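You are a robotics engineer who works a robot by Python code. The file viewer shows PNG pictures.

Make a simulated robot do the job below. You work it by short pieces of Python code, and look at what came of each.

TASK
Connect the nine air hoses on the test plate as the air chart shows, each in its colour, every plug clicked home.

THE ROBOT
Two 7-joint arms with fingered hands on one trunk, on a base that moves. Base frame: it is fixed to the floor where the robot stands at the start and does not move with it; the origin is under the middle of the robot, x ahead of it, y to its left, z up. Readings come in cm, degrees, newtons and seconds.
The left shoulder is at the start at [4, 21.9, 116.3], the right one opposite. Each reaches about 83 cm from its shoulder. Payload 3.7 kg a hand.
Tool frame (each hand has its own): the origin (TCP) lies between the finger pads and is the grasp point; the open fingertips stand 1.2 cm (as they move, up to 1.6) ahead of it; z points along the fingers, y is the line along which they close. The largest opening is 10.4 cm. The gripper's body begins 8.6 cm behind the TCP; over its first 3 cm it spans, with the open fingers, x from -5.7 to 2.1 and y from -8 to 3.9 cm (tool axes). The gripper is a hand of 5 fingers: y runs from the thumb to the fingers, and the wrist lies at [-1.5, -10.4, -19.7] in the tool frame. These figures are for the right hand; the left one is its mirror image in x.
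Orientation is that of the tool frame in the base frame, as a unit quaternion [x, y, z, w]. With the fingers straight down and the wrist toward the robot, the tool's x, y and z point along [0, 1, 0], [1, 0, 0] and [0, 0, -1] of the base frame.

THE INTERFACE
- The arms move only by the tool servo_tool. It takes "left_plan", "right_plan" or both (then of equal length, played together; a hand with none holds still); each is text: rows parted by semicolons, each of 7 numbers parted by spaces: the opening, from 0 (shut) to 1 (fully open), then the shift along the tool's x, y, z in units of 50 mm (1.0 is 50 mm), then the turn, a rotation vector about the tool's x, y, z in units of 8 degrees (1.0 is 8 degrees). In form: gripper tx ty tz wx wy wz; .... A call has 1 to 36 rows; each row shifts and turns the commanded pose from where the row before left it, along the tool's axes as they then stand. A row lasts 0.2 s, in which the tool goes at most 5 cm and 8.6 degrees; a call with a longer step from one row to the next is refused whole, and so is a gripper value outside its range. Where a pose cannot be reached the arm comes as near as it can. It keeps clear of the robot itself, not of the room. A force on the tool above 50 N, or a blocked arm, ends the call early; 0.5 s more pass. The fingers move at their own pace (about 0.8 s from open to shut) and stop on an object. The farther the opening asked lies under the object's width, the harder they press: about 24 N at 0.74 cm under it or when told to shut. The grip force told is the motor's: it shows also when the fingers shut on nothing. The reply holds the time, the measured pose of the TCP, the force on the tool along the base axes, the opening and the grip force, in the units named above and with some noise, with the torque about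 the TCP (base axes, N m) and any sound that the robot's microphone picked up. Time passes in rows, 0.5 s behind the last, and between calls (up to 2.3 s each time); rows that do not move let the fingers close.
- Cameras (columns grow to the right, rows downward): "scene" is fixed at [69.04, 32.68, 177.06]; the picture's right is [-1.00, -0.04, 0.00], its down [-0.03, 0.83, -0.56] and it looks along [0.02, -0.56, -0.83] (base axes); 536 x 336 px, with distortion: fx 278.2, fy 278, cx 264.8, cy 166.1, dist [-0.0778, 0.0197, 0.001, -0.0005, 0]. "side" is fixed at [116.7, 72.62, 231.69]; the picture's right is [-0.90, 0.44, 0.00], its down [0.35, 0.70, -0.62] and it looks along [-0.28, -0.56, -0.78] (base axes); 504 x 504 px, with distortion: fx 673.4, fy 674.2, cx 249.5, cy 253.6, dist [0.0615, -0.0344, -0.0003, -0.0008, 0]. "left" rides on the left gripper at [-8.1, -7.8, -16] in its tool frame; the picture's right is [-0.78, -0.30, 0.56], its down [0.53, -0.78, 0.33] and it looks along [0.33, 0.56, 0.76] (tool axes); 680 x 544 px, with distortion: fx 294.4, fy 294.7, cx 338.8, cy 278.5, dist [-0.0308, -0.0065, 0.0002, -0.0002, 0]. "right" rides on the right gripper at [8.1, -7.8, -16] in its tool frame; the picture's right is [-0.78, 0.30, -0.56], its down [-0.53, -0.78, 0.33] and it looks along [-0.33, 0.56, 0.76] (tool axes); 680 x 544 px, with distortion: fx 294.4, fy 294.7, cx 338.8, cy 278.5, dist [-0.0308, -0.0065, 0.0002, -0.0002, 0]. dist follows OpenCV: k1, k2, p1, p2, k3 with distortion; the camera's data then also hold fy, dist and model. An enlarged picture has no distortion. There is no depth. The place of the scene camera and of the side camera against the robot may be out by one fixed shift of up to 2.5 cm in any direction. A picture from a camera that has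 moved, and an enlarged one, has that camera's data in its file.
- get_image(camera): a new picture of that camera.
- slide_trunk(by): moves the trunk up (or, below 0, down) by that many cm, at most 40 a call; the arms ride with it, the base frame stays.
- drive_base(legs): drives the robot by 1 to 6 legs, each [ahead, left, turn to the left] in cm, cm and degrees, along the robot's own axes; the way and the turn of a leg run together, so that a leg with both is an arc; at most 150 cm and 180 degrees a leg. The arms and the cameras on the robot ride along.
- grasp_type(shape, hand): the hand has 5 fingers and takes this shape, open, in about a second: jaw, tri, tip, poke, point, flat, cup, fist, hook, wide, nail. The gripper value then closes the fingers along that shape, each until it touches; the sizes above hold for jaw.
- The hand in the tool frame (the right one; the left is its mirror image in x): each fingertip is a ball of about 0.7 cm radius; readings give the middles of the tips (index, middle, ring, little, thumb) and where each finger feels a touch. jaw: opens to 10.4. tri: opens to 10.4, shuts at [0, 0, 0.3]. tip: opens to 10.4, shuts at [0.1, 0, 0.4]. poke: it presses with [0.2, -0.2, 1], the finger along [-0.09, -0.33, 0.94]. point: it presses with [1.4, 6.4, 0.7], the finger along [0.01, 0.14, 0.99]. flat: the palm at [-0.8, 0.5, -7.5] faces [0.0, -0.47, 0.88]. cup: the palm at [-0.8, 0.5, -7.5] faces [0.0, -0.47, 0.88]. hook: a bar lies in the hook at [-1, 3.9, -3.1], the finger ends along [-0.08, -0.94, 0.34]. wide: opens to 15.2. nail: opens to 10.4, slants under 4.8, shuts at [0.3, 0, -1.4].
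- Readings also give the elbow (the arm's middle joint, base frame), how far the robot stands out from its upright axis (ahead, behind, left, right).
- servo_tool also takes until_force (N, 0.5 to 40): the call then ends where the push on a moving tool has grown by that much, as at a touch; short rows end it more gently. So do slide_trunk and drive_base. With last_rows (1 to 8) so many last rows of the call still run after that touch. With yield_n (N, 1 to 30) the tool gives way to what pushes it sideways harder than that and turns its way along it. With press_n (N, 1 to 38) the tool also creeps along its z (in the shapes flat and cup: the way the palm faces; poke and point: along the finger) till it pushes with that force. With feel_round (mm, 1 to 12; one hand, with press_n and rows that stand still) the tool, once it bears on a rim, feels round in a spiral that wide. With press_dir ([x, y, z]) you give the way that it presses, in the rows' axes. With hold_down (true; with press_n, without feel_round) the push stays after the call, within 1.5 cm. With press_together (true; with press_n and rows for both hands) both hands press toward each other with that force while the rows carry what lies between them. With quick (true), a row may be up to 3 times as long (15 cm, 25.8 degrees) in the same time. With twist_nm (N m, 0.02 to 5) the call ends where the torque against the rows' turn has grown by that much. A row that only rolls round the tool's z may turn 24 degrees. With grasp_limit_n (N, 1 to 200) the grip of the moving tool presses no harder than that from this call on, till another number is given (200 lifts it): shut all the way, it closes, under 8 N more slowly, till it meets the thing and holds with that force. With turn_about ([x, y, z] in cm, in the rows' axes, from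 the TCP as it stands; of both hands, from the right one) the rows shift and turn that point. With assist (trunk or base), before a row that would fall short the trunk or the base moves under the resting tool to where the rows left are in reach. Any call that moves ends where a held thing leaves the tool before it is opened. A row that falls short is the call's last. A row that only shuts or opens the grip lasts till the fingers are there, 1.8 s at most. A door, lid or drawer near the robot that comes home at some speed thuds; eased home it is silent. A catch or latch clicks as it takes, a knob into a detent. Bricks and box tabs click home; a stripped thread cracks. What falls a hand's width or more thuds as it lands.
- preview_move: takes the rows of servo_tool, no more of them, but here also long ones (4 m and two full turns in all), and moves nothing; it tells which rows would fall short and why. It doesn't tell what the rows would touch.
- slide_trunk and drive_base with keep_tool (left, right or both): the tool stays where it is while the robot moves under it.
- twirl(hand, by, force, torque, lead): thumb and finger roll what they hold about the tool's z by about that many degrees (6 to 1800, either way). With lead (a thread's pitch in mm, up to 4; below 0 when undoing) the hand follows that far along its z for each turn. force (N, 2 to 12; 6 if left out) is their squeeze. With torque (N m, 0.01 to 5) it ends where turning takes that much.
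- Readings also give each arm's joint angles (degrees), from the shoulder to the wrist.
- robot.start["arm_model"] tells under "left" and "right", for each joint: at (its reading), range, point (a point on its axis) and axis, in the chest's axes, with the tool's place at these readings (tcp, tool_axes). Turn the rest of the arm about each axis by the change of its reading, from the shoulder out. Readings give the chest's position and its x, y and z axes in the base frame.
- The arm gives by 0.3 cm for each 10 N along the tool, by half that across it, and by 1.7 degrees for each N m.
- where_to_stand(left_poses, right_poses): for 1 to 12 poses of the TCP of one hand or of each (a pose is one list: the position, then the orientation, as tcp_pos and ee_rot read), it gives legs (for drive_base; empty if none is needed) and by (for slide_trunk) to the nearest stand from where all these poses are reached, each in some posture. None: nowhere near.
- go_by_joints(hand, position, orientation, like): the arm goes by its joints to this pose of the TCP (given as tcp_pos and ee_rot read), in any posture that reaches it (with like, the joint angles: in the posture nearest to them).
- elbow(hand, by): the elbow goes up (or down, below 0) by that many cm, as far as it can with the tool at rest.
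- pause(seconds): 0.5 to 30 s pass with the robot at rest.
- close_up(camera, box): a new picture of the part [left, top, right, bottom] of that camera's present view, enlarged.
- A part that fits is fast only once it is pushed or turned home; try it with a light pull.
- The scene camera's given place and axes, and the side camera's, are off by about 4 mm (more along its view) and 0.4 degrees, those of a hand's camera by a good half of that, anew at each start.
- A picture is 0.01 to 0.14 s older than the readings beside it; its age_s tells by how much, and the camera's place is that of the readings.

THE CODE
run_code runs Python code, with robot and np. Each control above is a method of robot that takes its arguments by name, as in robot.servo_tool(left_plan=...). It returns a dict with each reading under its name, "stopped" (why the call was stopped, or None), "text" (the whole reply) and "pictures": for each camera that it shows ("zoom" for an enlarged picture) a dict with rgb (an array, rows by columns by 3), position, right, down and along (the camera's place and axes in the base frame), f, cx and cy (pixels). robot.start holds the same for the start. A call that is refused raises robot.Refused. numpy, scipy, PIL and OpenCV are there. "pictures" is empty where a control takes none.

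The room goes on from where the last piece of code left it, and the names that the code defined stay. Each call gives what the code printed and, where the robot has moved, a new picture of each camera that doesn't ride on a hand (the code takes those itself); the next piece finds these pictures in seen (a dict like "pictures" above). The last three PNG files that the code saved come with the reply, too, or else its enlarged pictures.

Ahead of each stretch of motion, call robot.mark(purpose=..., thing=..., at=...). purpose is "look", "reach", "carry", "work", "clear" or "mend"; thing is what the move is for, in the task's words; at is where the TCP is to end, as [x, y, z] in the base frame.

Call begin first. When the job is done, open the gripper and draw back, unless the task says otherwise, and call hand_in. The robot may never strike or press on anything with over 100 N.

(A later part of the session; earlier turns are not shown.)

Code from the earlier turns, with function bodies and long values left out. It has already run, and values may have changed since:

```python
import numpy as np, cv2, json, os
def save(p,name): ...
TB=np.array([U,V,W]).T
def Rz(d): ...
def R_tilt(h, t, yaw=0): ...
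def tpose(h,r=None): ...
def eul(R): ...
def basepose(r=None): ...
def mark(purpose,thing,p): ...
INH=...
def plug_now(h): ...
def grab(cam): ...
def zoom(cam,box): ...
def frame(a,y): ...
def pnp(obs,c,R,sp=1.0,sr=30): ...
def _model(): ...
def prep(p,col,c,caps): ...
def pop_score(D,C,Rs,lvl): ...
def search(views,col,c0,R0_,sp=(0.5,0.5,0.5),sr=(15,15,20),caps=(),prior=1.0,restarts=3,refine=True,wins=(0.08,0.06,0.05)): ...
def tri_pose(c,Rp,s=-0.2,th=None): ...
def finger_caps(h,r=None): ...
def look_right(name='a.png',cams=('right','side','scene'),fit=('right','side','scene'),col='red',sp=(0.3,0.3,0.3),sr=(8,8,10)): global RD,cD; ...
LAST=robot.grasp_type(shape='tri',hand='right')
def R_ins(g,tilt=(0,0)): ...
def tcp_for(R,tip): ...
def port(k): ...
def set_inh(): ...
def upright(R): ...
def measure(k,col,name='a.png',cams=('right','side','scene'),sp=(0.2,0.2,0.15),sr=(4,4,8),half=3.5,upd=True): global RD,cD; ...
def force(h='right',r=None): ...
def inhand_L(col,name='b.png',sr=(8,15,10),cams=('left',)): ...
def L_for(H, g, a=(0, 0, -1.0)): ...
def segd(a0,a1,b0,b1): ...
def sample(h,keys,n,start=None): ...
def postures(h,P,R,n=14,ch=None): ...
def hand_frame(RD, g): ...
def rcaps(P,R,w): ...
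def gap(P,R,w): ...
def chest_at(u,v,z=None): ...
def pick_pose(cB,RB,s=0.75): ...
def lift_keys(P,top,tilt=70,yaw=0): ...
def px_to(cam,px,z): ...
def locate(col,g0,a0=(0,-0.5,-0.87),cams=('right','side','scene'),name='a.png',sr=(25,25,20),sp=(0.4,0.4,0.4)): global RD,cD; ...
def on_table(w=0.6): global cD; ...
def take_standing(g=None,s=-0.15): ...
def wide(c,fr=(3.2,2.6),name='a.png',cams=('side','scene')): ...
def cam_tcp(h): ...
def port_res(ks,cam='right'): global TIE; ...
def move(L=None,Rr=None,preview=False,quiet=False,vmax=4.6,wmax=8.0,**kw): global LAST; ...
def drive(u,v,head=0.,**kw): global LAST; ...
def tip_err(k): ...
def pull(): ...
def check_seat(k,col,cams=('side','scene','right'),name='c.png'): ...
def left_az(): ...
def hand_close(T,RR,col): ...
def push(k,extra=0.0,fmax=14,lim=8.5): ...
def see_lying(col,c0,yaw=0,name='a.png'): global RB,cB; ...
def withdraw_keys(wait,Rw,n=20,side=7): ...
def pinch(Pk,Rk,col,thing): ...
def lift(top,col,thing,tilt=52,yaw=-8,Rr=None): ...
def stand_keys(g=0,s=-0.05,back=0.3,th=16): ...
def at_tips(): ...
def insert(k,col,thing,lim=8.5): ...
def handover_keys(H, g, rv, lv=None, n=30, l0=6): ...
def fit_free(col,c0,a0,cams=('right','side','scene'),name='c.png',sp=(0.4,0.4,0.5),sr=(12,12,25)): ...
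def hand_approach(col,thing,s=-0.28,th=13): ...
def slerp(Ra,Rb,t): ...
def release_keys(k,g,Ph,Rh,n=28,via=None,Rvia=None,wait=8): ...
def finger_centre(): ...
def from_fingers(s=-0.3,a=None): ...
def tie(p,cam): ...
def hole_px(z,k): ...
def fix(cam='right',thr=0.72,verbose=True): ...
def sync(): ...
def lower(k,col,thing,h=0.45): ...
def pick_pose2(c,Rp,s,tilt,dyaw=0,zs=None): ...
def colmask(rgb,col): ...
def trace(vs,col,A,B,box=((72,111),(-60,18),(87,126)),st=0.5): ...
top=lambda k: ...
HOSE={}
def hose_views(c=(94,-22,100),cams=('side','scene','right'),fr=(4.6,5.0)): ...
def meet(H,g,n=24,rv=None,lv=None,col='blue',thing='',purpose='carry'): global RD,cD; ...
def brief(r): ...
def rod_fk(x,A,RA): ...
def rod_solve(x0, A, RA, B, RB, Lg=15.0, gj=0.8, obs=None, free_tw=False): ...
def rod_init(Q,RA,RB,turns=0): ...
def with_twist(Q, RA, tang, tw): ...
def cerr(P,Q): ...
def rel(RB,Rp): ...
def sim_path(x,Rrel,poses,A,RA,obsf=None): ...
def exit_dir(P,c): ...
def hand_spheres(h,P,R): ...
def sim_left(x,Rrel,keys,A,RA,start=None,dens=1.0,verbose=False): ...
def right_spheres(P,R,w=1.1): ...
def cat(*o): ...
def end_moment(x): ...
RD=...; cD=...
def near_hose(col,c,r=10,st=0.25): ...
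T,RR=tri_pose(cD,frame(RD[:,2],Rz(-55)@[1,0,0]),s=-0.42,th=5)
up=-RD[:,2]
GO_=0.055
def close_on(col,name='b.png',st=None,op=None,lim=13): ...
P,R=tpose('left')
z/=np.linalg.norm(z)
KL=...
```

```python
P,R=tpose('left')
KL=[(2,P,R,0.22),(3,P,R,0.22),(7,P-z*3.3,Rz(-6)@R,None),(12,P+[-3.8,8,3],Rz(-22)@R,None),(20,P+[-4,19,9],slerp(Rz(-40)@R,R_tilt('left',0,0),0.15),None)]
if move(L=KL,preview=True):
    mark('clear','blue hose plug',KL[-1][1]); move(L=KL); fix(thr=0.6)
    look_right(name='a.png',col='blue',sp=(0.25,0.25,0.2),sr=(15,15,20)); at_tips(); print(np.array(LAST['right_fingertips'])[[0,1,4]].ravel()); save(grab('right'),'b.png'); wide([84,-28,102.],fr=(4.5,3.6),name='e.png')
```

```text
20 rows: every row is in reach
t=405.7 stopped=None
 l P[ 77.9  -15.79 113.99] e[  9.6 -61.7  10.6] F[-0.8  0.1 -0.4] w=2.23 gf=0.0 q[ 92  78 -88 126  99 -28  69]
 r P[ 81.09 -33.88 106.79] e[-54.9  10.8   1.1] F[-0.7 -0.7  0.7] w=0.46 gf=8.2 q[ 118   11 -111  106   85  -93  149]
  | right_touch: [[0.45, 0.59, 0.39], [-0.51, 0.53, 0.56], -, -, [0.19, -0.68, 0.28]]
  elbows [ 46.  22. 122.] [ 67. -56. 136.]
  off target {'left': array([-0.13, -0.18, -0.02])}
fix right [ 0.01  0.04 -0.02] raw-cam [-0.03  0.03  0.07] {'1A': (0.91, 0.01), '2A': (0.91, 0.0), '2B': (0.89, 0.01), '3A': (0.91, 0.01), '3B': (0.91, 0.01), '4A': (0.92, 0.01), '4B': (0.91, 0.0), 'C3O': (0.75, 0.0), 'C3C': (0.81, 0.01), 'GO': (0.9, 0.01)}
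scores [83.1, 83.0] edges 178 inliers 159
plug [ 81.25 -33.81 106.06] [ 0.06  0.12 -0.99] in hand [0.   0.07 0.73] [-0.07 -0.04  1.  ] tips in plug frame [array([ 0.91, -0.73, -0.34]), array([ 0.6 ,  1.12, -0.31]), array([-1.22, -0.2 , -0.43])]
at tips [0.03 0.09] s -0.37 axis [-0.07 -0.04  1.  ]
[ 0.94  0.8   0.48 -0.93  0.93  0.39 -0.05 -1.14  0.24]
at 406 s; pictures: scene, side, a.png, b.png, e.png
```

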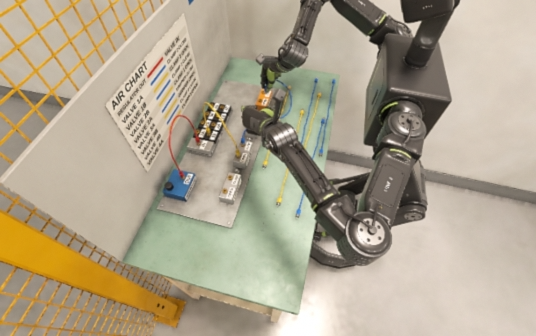

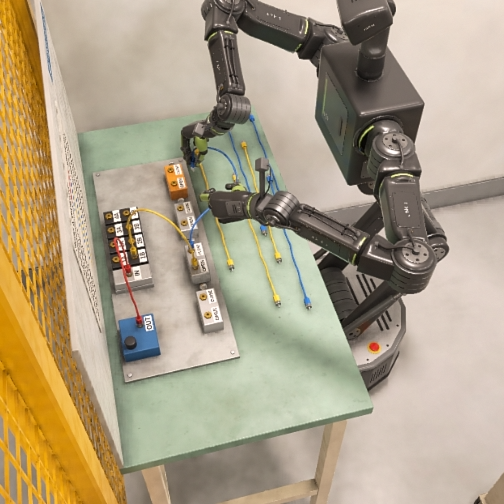

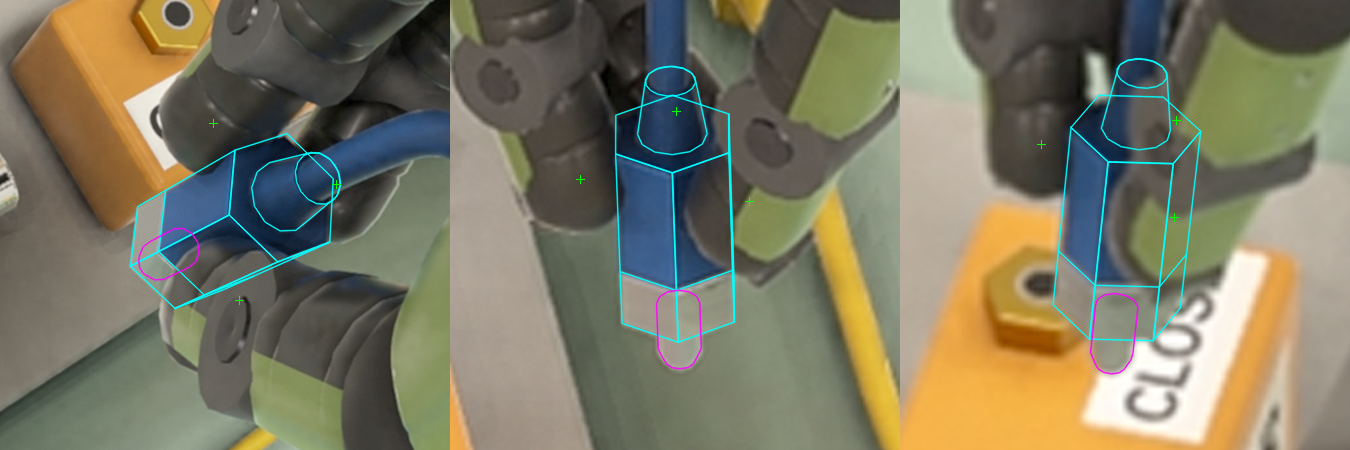

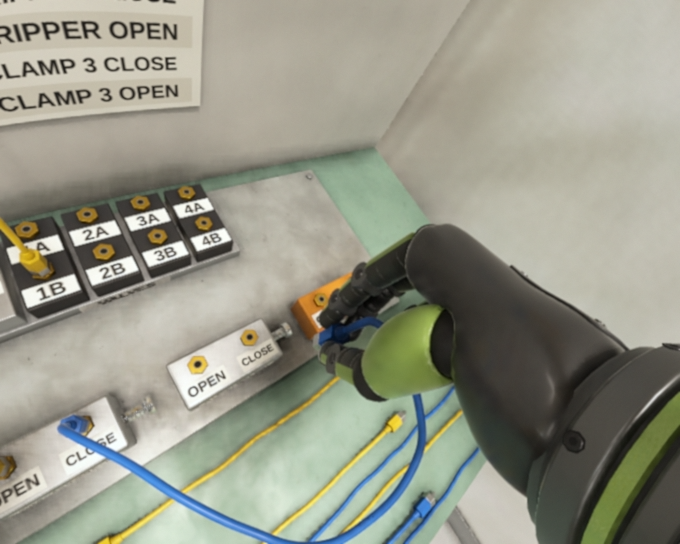

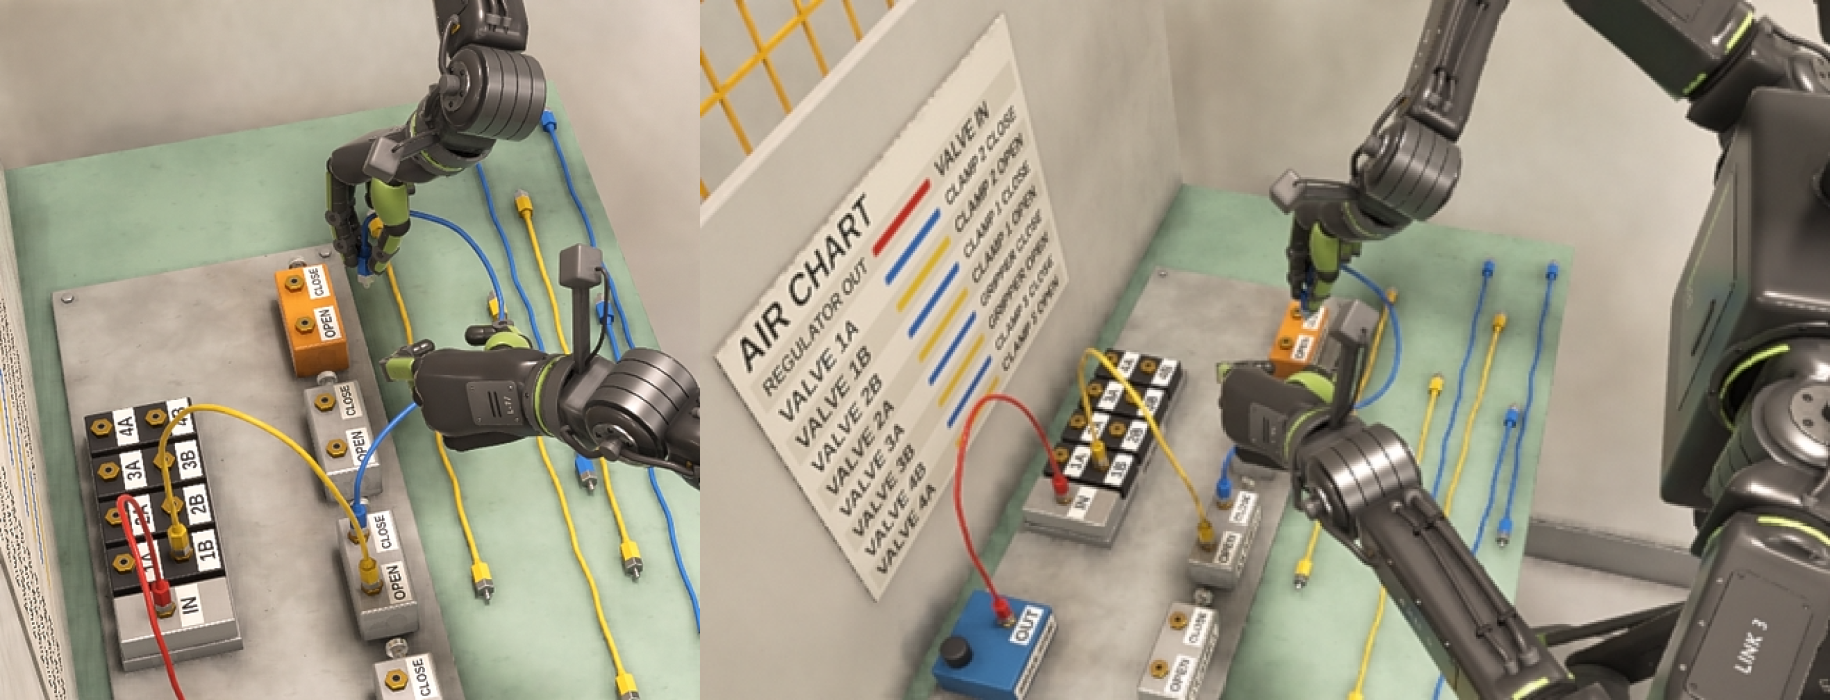

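```python
set_inh()
KR=[(20,[99,-39,102],R_ins(-5),None)]; KL=[(20,[77,-2,107],R_tilt('left',0,0),0.25)]
if move(L=KL,Rr=KR,preview=True):
    mark('carry','blue hose plug to VALVE 1A',[99,-27,102]); move(L=KL,Rr=KR)
    drive(34.0,-18.5); fix(thr=0.6)
    cD,RD=plug_now('right'); look_right(name='a.png',col='blue',sp=(0.2,0.2,0.2),sr=(10,10,15)); at_tips(); set_inh(); print(np.array(LAST['right_fingertips'])[[0,1,4]].ravel())
    save(grab('right'),'b.png'); wide([95,-24,102.],fr=(4.5,3.6),name='e.png')
```

```text
20 rows: every row is in reach
t=410.3 stopped=None
 l P[ 77.05  -1.9  107.03] e[ 0.3 -0.1  0.2] F[-0.7  0.5  0.1] w=2.45 gf=0.0 q[104  76 -92 130  69 -75  57]
 r P[ 99.19 -39.01 101.97] e[-4.9  4.  -2.7] F[-0.4  0.3 -0.8] w=0.46 gf=7.9 q[ 106   21 -117   78   71  -53   76]
  | right_touch: [[0.54, 0.66, 0.43], [-0.48, 0.5, 0.53], -, -, [0.08, -0.7, 0.31]]
  elbows [ 48.  22. 123.] [ 68. -62. 129.]
  off target {'left': array([0.05, 0.1 , 0.03]), 'right': array([ 0.19, -0.01, -0.03])}
base (array([ 33.91, -18.87,   0.  ]), -11.1) [29.53, -25.25, 121.0]
t=412.2 stopped=None
 l P[ 75.99  10.13 106.96] e[0.6 0.2 0.1] F[ 0.1  0.  -0.9] w=2.45 gf=0.2 q[104  76 -93 130  69 -75  57]
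 r P[ 98.48 -27.01 101.95] e[-4.4  4.  -2.5] F[ 0.1 -0.6 -0.6] w=0.46 gf=7.6 q[ 106   21 -117   79   71  -53   76]
  | right_touch: [[0.47, 0.65, 0.36], [-0.52, 0.5, 0.55], -, -, [0.09, -0.64, 0.26]]
  elbows [ 47.  34. 123.] [ 67. -50. 129.]
fix right [ 0.04  0.06 -0.02] raw-cam [0.03 0.15 0.04] {'2A': (0.89, 0.02), '2B': (0.88, 0.02), '3A': (0.69, 0.01), '3B': (0.68, 0.01), 'C3O': (0.64, 0.02)}
scores [70.1, 70.0] edges 164 inliers 143
plug [ 98.59 -26.85 101.24] [-0.01  0.01 -1.  ] in hand [0.06 0.04 0.69] [-0.06 -0.05  1.  ] tips in plug frame [array([ 0.93, -0.67, -0.31]), array([ 0.49,  1.12, -0.22]), array([-1.2 , -0.15, -0.39])]
at tips [0.08 0.05] s -0.34 axis [-0.06 -0.05  1.  ]
[ 0.94  0.8   0.48 -0.91  0.78  0.45 -0.05 -1.14  0.24]
at 412 s; pictures: scene, side, a.png, b.png, e.png
```

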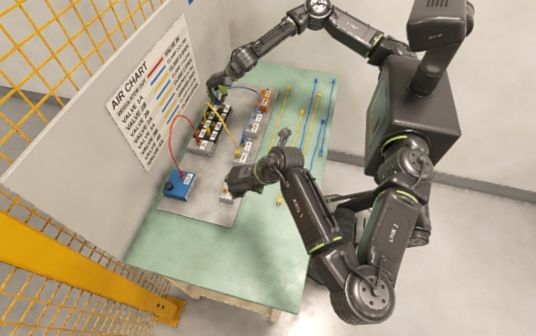

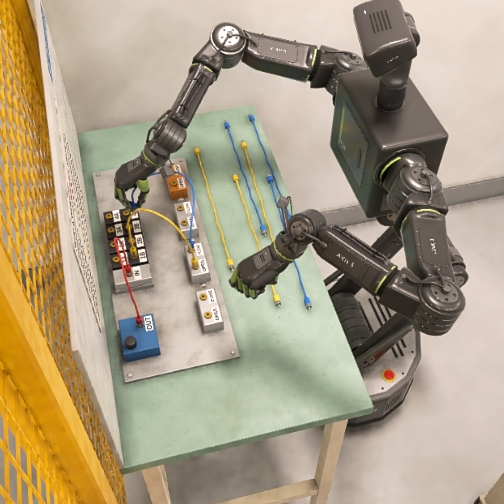

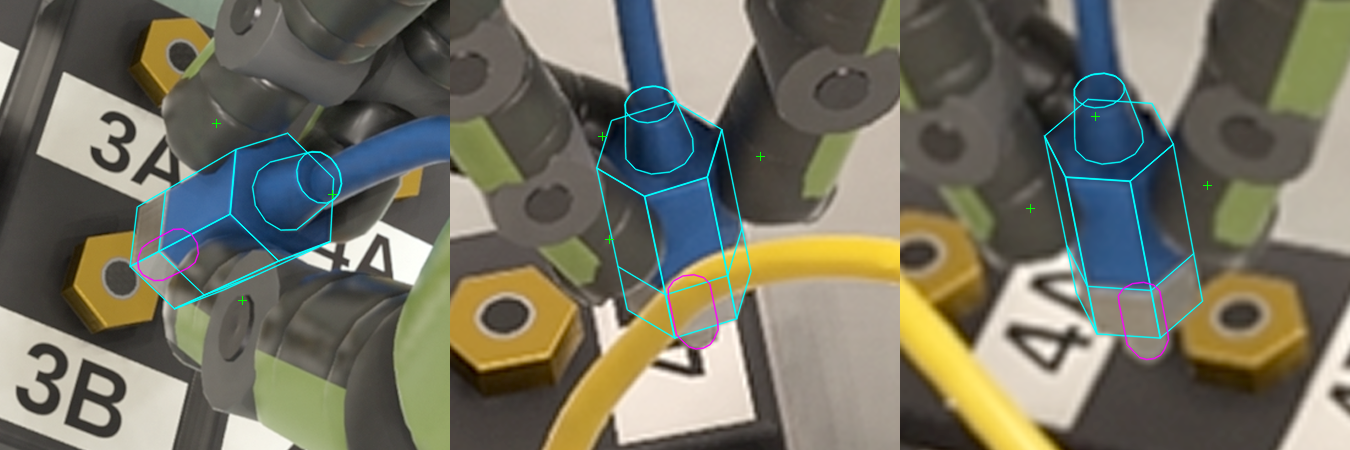

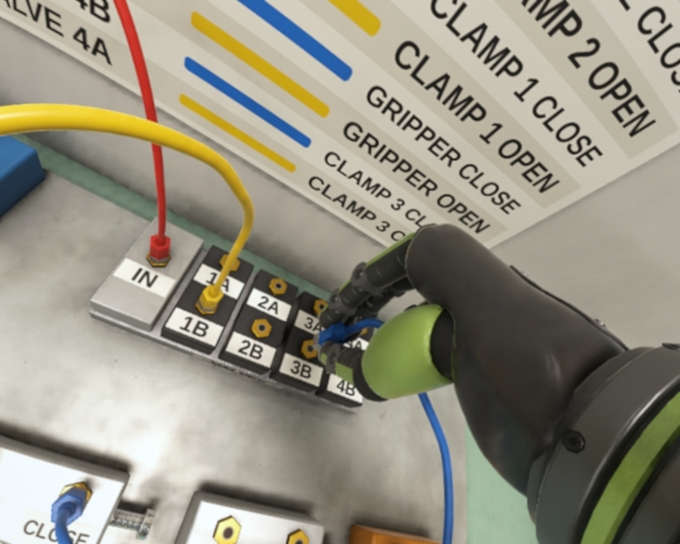

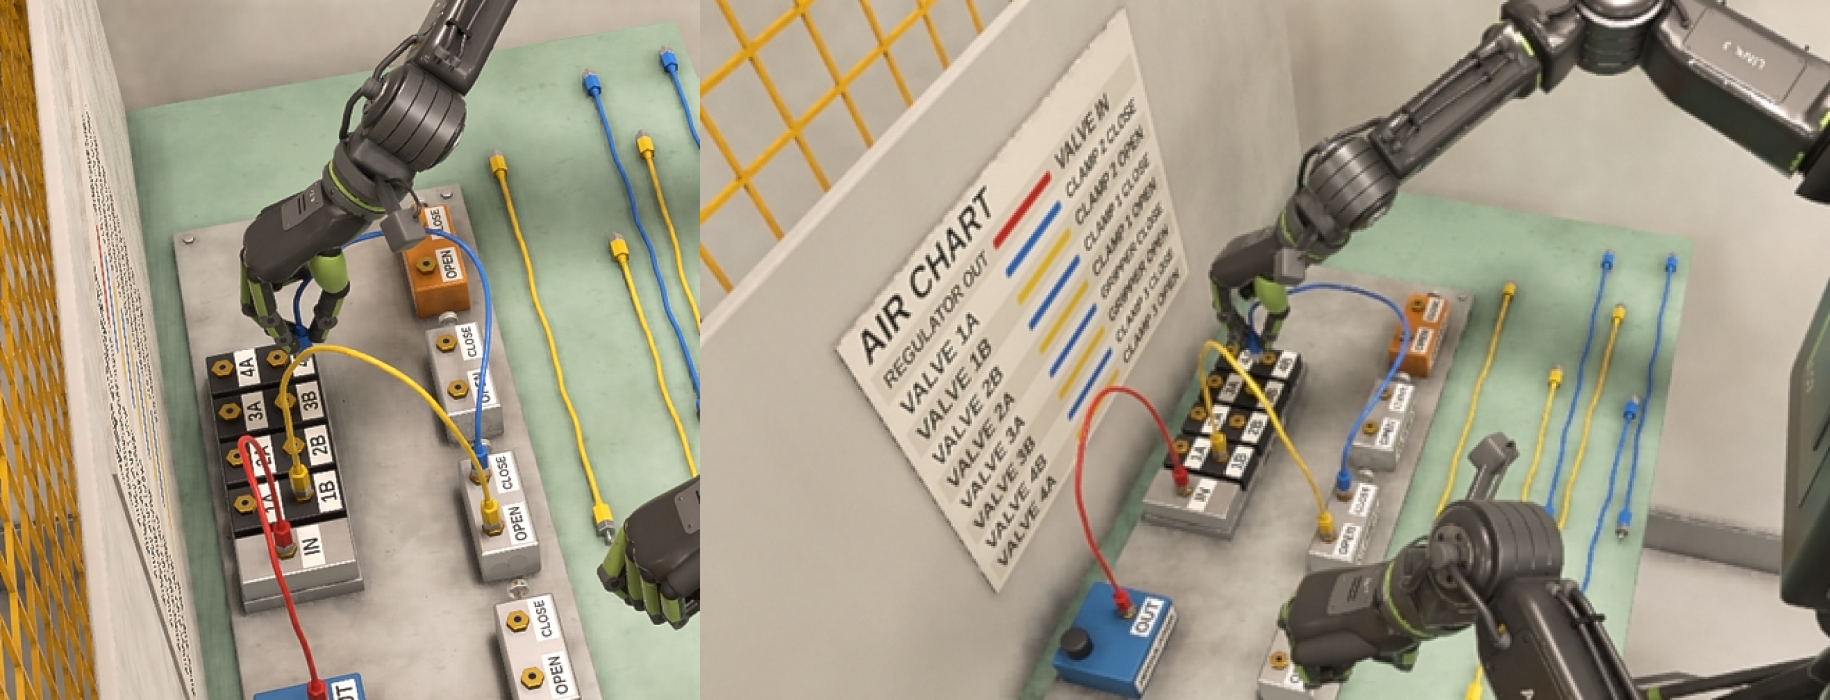

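```python
import inspect, types
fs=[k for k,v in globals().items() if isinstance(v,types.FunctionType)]
print(fs)
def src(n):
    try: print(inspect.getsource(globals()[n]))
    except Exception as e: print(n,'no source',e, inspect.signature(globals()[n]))
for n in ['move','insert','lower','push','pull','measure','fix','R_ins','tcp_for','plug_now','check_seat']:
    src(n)
```

```text
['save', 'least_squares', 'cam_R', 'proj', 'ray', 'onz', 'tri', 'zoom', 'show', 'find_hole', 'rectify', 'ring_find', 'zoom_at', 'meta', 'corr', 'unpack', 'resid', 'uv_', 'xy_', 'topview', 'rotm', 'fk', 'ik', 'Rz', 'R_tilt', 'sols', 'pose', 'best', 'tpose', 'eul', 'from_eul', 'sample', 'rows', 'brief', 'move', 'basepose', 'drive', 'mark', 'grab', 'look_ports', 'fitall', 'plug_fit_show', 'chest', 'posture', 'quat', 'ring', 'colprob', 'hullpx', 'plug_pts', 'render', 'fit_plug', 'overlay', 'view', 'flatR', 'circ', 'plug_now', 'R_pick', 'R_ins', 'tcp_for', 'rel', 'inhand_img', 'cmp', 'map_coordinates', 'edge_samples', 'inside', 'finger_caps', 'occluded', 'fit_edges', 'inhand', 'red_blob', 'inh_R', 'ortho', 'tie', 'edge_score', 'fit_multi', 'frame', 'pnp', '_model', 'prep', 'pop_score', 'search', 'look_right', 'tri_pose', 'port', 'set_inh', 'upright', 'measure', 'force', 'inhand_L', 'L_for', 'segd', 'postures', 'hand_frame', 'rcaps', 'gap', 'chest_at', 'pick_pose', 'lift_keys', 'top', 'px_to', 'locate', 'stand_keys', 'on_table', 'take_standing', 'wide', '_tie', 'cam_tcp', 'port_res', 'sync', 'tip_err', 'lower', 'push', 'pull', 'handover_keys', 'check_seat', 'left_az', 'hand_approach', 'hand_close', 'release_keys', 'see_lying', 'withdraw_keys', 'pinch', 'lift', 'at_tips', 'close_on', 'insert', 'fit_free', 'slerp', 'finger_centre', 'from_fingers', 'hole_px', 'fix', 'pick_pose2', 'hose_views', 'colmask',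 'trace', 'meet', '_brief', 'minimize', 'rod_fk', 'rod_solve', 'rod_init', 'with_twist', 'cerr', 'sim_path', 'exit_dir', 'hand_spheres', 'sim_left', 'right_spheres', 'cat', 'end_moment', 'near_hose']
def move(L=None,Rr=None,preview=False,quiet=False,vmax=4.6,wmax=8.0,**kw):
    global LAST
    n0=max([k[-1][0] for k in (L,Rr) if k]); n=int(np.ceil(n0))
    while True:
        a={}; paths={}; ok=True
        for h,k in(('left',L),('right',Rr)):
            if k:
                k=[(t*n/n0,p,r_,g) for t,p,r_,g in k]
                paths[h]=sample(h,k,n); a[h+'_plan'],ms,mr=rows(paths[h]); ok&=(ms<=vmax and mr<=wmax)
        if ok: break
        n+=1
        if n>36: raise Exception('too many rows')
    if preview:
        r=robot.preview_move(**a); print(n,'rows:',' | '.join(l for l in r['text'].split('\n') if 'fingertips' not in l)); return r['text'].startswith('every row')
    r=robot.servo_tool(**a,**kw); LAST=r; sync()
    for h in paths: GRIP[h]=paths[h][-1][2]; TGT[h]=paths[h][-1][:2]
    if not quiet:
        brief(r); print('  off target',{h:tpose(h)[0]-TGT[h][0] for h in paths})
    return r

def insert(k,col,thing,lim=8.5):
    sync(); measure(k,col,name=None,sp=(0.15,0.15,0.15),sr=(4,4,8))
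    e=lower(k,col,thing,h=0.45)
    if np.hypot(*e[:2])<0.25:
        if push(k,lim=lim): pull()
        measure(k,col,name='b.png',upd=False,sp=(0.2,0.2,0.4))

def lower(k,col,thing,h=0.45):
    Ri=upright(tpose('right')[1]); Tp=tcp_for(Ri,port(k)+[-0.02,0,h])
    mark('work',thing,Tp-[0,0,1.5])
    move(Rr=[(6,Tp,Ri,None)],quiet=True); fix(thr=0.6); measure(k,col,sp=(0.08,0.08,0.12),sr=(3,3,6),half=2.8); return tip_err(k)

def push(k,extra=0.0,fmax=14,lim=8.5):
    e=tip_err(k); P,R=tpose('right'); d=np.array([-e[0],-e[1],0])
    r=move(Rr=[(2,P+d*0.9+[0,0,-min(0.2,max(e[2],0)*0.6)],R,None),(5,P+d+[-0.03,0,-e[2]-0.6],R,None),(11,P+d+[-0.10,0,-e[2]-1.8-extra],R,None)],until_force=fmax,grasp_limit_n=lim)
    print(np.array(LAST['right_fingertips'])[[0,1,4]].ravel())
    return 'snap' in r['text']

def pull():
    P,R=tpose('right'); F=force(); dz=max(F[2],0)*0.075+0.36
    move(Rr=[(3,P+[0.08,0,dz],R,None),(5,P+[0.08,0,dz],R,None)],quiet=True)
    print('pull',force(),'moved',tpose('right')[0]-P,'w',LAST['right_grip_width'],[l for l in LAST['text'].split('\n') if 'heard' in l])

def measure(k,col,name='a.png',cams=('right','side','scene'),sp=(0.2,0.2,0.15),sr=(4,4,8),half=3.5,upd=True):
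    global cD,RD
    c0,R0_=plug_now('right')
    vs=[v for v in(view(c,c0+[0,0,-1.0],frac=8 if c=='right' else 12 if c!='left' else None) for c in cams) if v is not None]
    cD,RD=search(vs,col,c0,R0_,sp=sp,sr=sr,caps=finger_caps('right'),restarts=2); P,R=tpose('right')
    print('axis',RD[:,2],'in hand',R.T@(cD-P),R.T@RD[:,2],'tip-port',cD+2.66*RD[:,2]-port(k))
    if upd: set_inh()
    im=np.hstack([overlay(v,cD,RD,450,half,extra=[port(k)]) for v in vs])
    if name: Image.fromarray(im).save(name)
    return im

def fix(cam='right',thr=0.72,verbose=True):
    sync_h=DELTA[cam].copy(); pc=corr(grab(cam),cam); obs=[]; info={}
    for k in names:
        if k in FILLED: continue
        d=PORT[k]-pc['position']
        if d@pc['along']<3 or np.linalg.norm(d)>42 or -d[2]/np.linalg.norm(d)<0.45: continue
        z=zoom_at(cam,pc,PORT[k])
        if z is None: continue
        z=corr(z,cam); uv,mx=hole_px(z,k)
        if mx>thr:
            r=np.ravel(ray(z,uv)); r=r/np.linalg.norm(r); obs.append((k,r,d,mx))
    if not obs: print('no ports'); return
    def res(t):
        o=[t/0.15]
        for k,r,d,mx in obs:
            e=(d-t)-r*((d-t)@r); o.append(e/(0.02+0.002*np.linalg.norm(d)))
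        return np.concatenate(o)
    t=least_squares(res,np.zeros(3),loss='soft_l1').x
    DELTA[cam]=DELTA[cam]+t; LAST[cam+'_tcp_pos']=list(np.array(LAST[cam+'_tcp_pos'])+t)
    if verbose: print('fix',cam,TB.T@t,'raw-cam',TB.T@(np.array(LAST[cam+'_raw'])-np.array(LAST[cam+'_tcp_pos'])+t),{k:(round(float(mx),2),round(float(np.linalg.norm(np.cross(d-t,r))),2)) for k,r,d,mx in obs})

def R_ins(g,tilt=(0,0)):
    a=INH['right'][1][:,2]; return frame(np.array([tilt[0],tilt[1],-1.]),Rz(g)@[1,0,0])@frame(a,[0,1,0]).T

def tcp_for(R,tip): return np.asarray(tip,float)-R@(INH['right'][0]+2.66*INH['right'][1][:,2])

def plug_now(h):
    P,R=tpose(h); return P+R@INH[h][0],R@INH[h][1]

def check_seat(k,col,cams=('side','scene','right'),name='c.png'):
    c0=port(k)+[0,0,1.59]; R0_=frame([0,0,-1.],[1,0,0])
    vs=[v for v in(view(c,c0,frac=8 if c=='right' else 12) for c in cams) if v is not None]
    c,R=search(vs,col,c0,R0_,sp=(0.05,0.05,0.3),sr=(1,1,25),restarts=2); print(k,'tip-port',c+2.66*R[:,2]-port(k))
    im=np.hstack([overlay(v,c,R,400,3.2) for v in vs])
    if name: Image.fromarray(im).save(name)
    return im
at 412 s; pictures: none, as the robot has not moved
```

```python
sync(); wide([96,-22,100.],fr=(4.2,3.4),name='a.png'); save(grab('right'),'b.png')
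im=measure('1A','blue',name='c.png')
print(tpose('right'),force(),LAST['right_grip_width'],LAST['right_gripper_force'])
print(basepose(), TB.T@np.array(LAST['right_elbow']), port('1A'), port('1B'))
print(INH['right'])
```

```text
scores [65.0, 64.6] edges 160 inliers 137
axis [-0.    0.01 -1.  ] in hand [0.   0.09 0.83] [-0.06 -0.05  1.  ] tip-port [-7.23 -8.11  6.84]
(array([ 98.48, -27.01, 101.95]), array([[ 0.08,  1.  ,  0.05],
       [ 0.99, -0.08,  0.07],
       [ 0.07,  0.04, -1.  ]])) [ 0.13 -0.59 -0.6 ] 0.46 7.6
(array([ 33.91, -18.87,   0.  ]), -11.1) [ 67.45 -50.14 129.13] [105.83 -18.82  91.62] [101.03 -18.8   91.62]
(array([0.  , 0.09, 0.83]), array([[ 0.22, -0.97, -0.06],
       [ 0.97,  0.23, -0.05],
       [ 0.06, -0.05,  1.  ]]))
at 412 s; pictures: a.png, b.png, c.png
```

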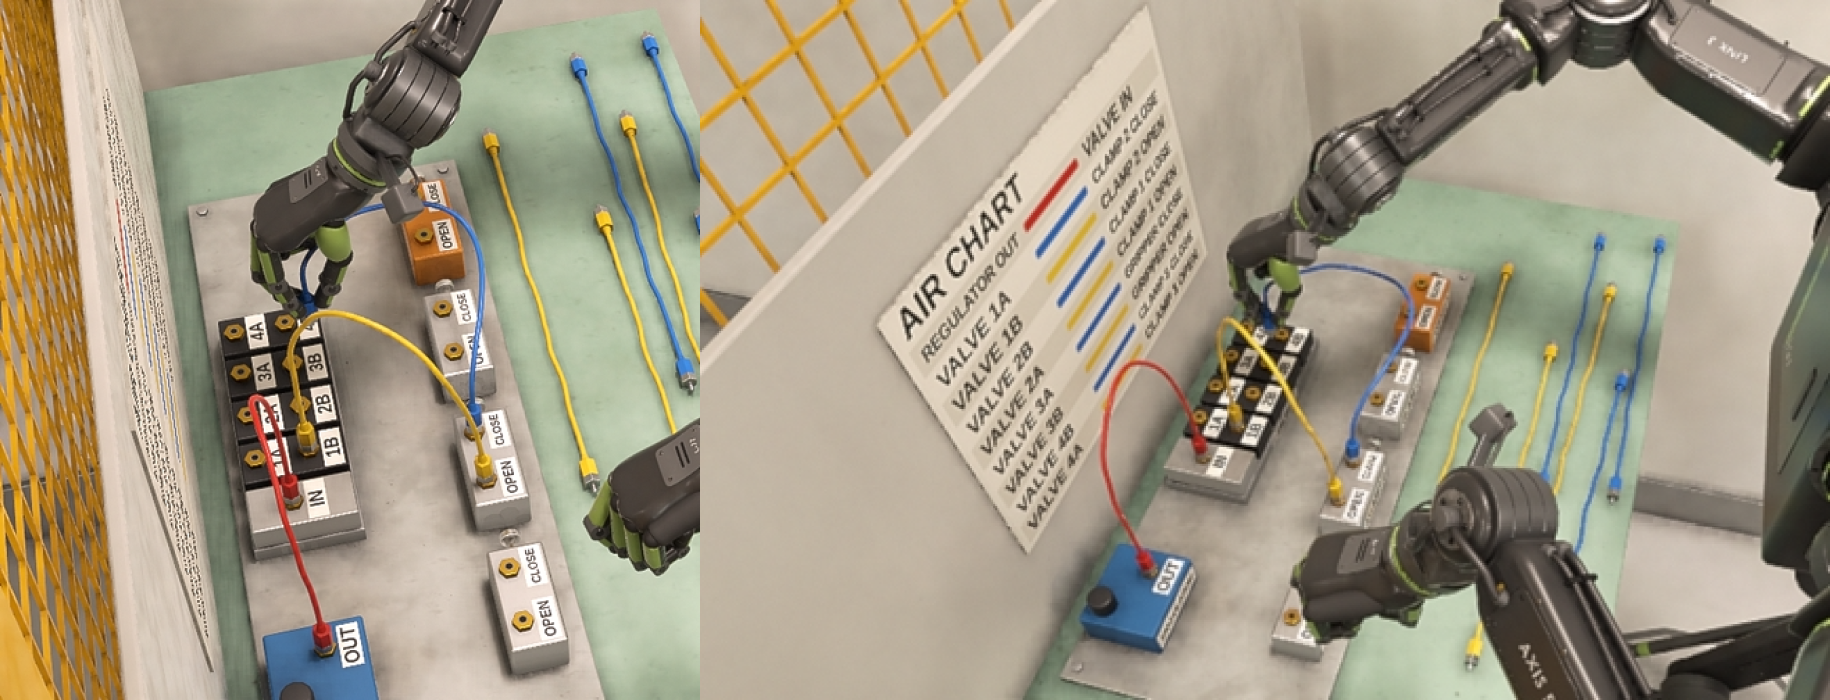

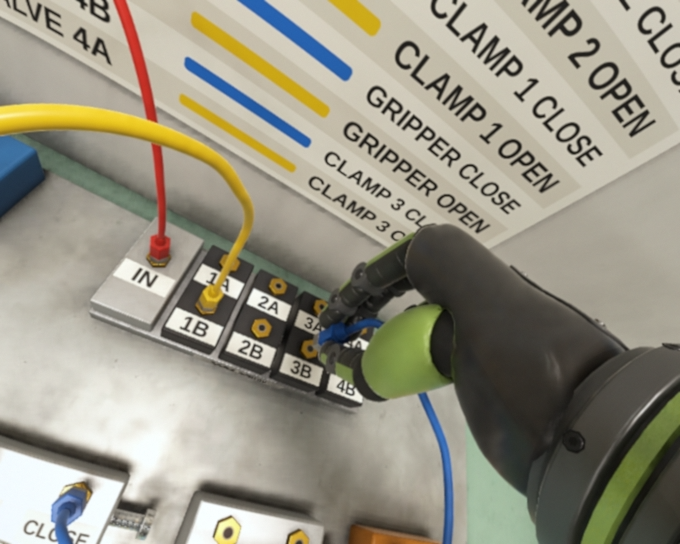

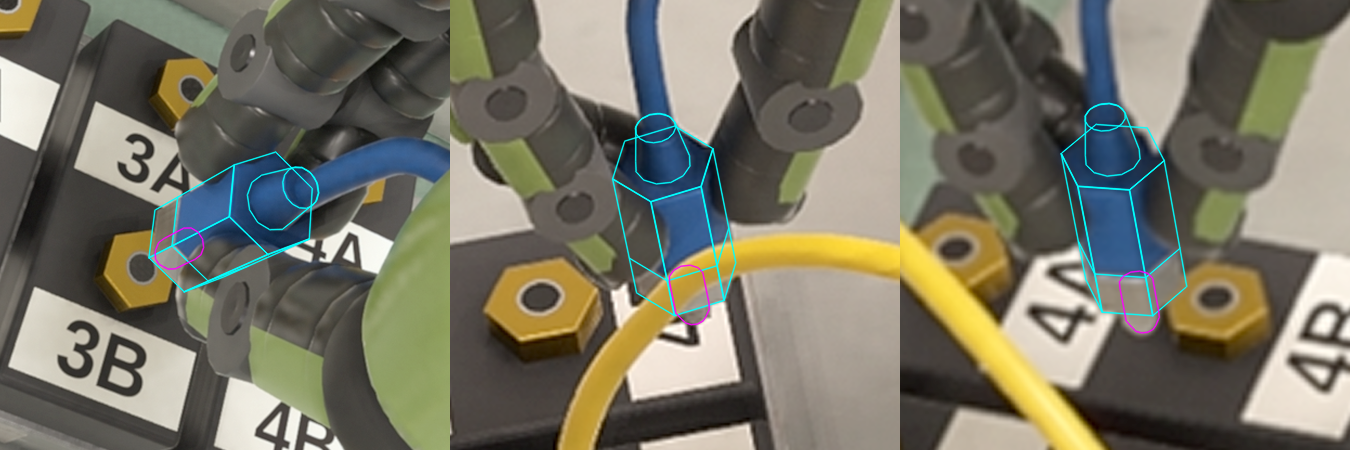

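```python
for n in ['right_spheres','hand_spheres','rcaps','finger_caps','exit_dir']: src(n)
print(HOSE.keys())
for g in (0,5,10,15):
    Ri=R_ins(g); Tp=tcp_for(Ri,port('1A')+[0,0,-1]); print(g,Tp, postures('right',Tp,Ri,n=4)[:1])
```

```text
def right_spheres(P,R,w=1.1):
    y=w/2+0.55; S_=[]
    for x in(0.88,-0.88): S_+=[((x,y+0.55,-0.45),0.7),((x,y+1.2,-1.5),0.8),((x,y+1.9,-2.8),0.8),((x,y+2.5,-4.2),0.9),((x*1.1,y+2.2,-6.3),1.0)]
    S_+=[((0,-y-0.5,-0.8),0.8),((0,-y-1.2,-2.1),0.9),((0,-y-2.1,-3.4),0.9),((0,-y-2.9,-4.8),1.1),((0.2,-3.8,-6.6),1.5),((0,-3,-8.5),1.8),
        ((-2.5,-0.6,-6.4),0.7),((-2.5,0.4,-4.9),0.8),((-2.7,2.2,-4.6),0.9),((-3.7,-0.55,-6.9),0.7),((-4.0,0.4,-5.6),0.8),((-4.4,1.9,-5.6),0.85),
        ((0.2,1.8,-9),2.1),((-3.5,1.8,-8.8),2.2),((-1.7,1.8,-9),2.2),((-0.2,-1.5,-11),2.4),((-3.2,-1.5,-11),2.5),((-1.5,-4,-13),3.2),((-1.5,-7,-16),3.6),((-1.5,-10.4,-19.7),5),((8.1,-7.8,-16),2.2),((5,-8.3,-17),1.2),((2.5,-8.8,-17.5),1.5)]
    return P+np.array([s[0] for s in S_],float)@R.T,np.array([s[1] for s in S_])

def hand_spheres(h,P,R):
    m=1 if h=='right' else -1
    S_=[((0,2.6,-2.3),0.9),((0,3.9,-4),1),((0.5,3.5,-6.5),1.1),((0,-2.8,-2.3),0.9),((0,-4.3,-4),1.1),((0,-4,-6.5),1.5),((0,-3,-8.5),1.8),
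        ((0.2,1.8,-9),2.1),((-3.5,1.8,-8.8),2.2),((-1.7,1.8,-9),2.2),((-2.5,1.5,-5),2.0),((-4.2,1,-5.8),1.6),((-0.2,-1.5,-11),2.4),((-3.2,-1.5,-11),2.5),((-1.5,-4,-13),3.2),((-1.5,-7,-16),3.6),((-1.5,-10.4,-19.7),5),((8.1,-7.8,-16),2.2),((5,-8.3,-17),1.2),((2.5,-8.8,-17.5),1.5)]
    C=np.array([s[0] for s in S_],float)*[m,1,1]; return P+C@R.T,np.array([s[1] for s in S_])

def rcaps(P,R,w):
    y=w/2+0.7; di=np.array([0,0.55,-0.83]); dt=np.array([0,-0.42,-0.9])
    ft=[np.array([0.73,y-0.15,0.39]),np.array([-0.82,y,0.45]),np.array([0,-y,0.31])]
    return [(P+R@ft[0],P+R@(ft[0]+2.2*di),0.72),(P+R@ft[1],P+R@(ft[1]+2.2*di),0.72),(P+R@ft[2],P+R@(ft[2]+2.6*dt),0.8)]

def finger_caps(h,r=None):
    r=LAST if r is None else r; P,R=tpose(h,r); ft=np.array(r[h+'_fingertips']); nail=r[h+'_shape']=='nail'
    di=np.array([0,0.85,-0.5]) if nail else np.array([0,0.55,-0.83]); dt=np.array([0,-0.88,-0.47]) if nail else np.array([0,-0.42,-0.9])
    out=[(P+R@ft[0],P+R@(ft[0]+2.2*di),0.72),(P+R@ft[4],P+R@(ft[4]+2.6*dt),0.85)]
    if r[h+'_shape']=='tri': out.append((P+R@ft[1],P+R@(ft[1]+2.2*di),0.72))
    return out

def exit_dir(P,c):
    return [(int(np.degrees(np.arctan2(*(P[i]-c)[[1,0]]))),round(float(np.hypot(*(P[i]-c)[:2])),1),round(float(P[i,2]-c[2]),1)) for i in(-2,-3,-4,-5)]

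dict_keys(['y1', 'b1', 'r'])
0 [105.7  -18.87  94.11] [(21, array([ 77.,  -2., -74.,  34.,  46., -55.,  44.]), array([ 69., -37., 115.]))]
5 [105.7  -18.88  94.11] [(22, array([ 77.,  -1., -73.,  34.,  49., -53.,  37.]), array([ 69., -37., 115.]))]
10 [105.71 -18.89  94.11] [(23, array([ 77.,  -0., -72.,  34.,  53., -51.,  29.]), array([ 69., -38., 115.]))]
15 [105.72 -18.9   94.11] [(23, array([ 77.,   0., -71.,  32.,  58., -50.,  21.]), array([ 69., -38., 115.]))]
at 412 s; pictures: none, as the robot has not moved
```

```python
Ri=R_ins(9); Tp=tcp_for(Ri,port('1A')+[0,0,2.0]); P,R=tpose('right')
K=[(7,[104.3,-24.3,99.3],slerp(R,Ri,0.75),None),(15,Tp,Ri,None)]
Y=HOSE['y1']
for p,r_,g in sample('right',K,15)[::3]:
    C,rad=right_spheres(p,r_,0.5); d=np.linalg.norm(C[:,None]-Y[None],axis=2)-rad[:,None]-0.3
    i=np.unravel_index(d.argmin(),d.shape); print(p,'yellow gap %.1f'%d.min(),i[0],Y[i[1]],'wall gap %.1f'%(111.5-(C[:,0]+rad).max()))
if move(Rr=K,preview=True):
    mark('mend','blue hose plug for valve 1A',Tp)
    move(Rr=K,until_force=7); fix(thr=0.6); measure('1A','blue',name='a.png',sp=(0.15,0.15,0.15)); save(grab('right'),'b.png'); wide([100,-18,100.],fr=(6,5),name='c.png')
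```

```text
[ 98.48 -27.01 101.95] yellow gap 6.4 1 [100.95 -18.95 103.1 ] wall gap 9.0
[100.55 -26.3  101.14] yellow gap 5.4 30 [ 95.31 -14.78 111.43] wall gap 6.9
[103.76 -24.81  99.68] yellow gap 3.0 30 [ 95.94 -15.34 111.35] wall gap 3.7
[104.85 -22.9   98.6 ] yellow gap 1.2 30 [ 95.94 -15.34 111.35] wall gap 2.5
[105.47 -20.26  97.58] yellow gap -0.2 30 [ 95.31 -14.78 111.43] wall gap 1.9
[105.71 -18.89  97.11] yellow gap -0.7 14 [100.95 -18.95 103.1 ] wall gap 1.6
15 rows: every row is in reach
t=418.7 stopped=None
 l P[ 76.02  10.1  106.95] e[0.6 0.2 0. ] F[-0.7 -0.1 -0.2] w=2.45 gf=0.1 q[104  76 -92 130  69 -75  57]
 r P[105.7  -18.77  97.16] e[ 9.   3.4 -2.7] F[ 0.5  0.4 -0.1] w=0.46 gf=8.3 q[  91    1 -107   37   84  -44   38]
  | right_touch: [[0.49, 0.69, 0.36], [-0.47, 0.51, 0.47], -, -, [0.12, -0.72, 0.31]]
  elbows [ 47.  34. 123.] [ 70. -39. 121.]
  off target {'right': array([-0.01,  0.12,  0.06])}
fix right [ 0.09 -0.   -0.03] raw-cam [-0.03 -0.03  0.03] {'1A': (0.8, 0.02), '2B': (0.82, 0.0), '3A': (0.89, 0.01), '3B': (0.86, 0.01), '4A': (0.9, 0.01), '4B': (0.89, 0.02)}
scores [80.7, 80.7] edges 149 inliers 131
axis [ 0.   -0.01 -1.  ] in hand [0.03 0.07 0.71] [-0.06 -0.05  1.  ] tip-port [0.07 0.12 2.15]
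at 419 s; pictures: scene, side, a.png, b.png, c.png
```

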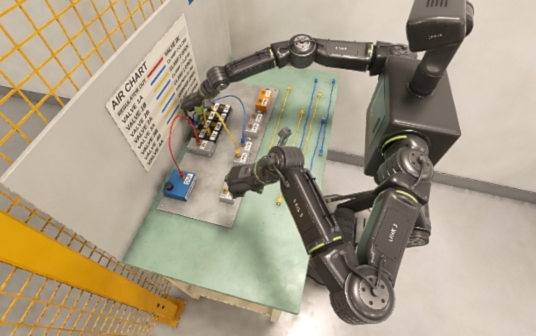

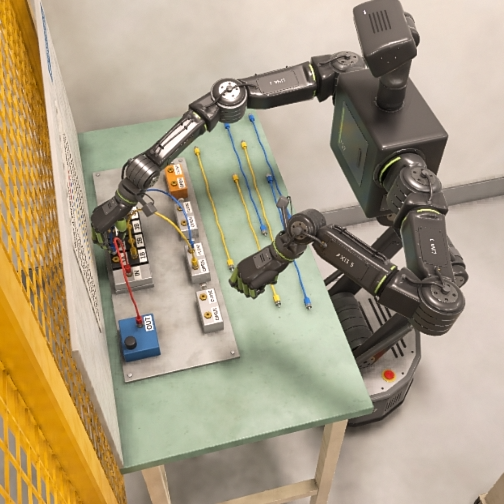

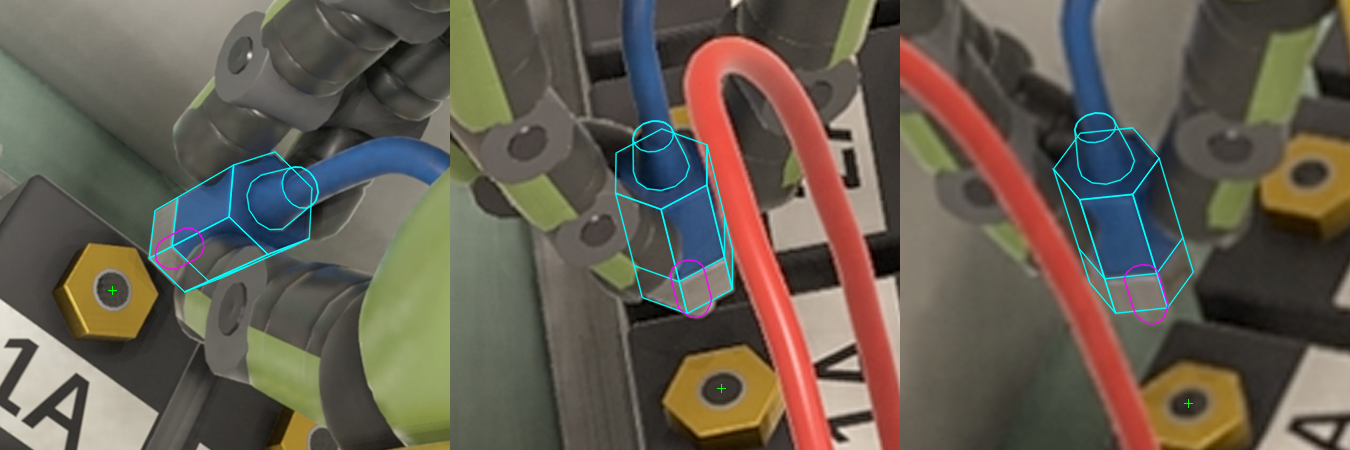

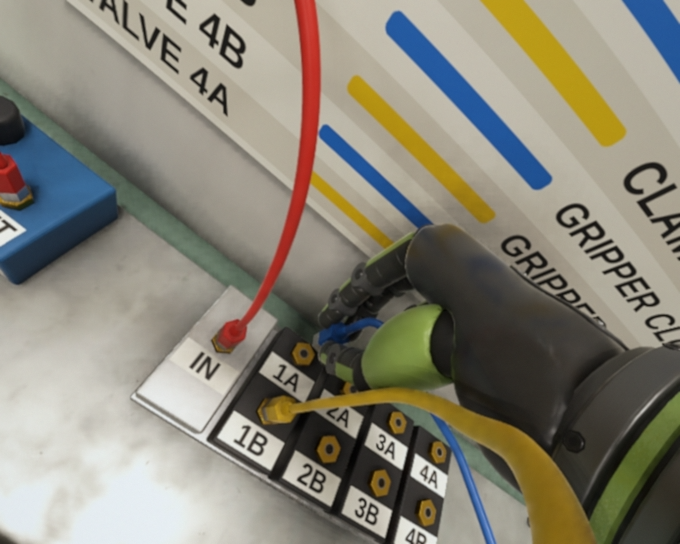

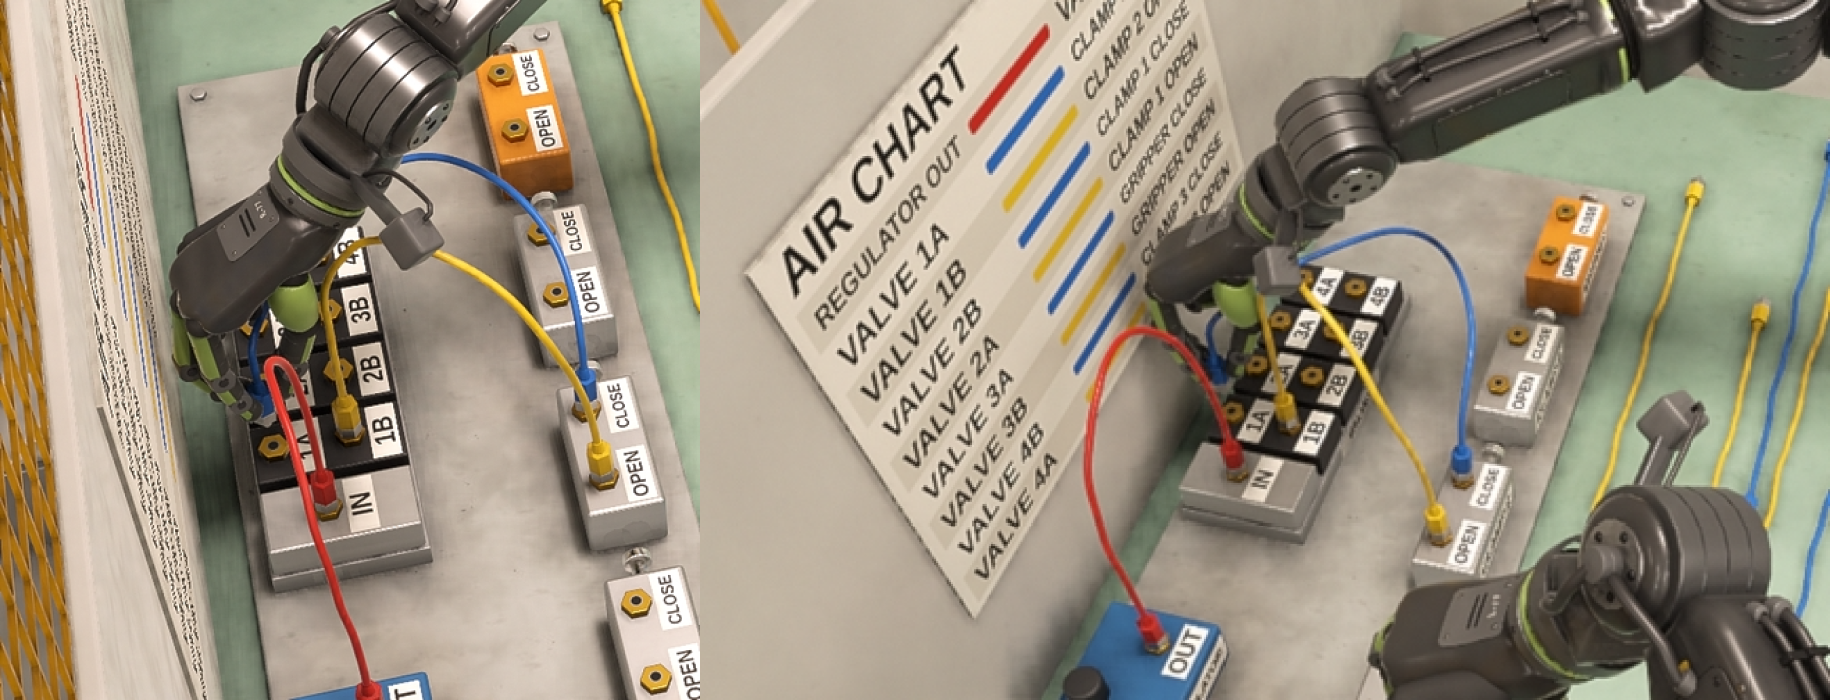

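```python
e=lower('1A','blue','blue hose plug into valve 1A',h=0.45); print(e,force())
if np.hypot(*e[:2])<0.25:
    ok=push('1A',lim=11); print('snap',ok)
    if ok: pull()
    measure('1A','blue',name='b.png',upd=False,sp=(0.2,0.2,0.4)); save(grab('right'),'c.png')
```

```text
fix right [-0.07  0.04 -0.05] raw-cam [ 0.02  0.06 -0.  ] {'2B': (0.81, 0.01), '3A': (0.89, 0.01), '3B': (0.86, 0.01), '4B': (0.89, 0.01)}
scores [85.8, 85.8] edges 147 inliers 124
axis [-0.01 -0.01 -1.  ] in hand [0.04 0.06 0.7 ] [-0.07 -0.06  1.  ] tip-port [-0.07 -0.23  0.46]
[-0.07 -0.23  0.46] [ 0.76 -0.66 -0.5 ]
t=422.7 stopped=None
 l P[ 76.01  10.02 106.99] e[0.6 0.2 0.2] F[-0.2 -0.2  0. ] w=2.45 gf=0.0 q[104  75 -92 130  70 -75  57]
 r P[105.81 -18.85  93.95] e[ 9.4  3.6 -3.2] F[ 0.  -1.4 10.1] w=0.47 gf=8.2 q[  88    0 -110   34   85  -40   37]
  | right_touch: [[0.53, 0.74, 0.44], [-0.48, 0.49, 0.82], -, -, [0.08, -0.69, 0.24]]
  | heard: snap
  elbows [ 47.  33. 123.] [ 70. -38. 119.]
  off target {'right': array([0.13, 0.02, 0.78])}
[ 0.89  0.85  0.38 -0.94  0.8   0.24 -0.05 -1.14  0.24]
snap True
pull [-0.38 -1.69  0.  ] moved [0.04 0.05 0.33] w 0.01 []
scores [70.0, 69.9] edges 143 inliers 114
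axis [-0.01 -0.04 -1.  ] in hand [ 0.01 -0.03  0.94] [-0.1  -0.07  0.99] tip-port [-0.01 -0.02 -0.93]
at 425 s; pictures: scene, side, a.png, b.png, c.png
```

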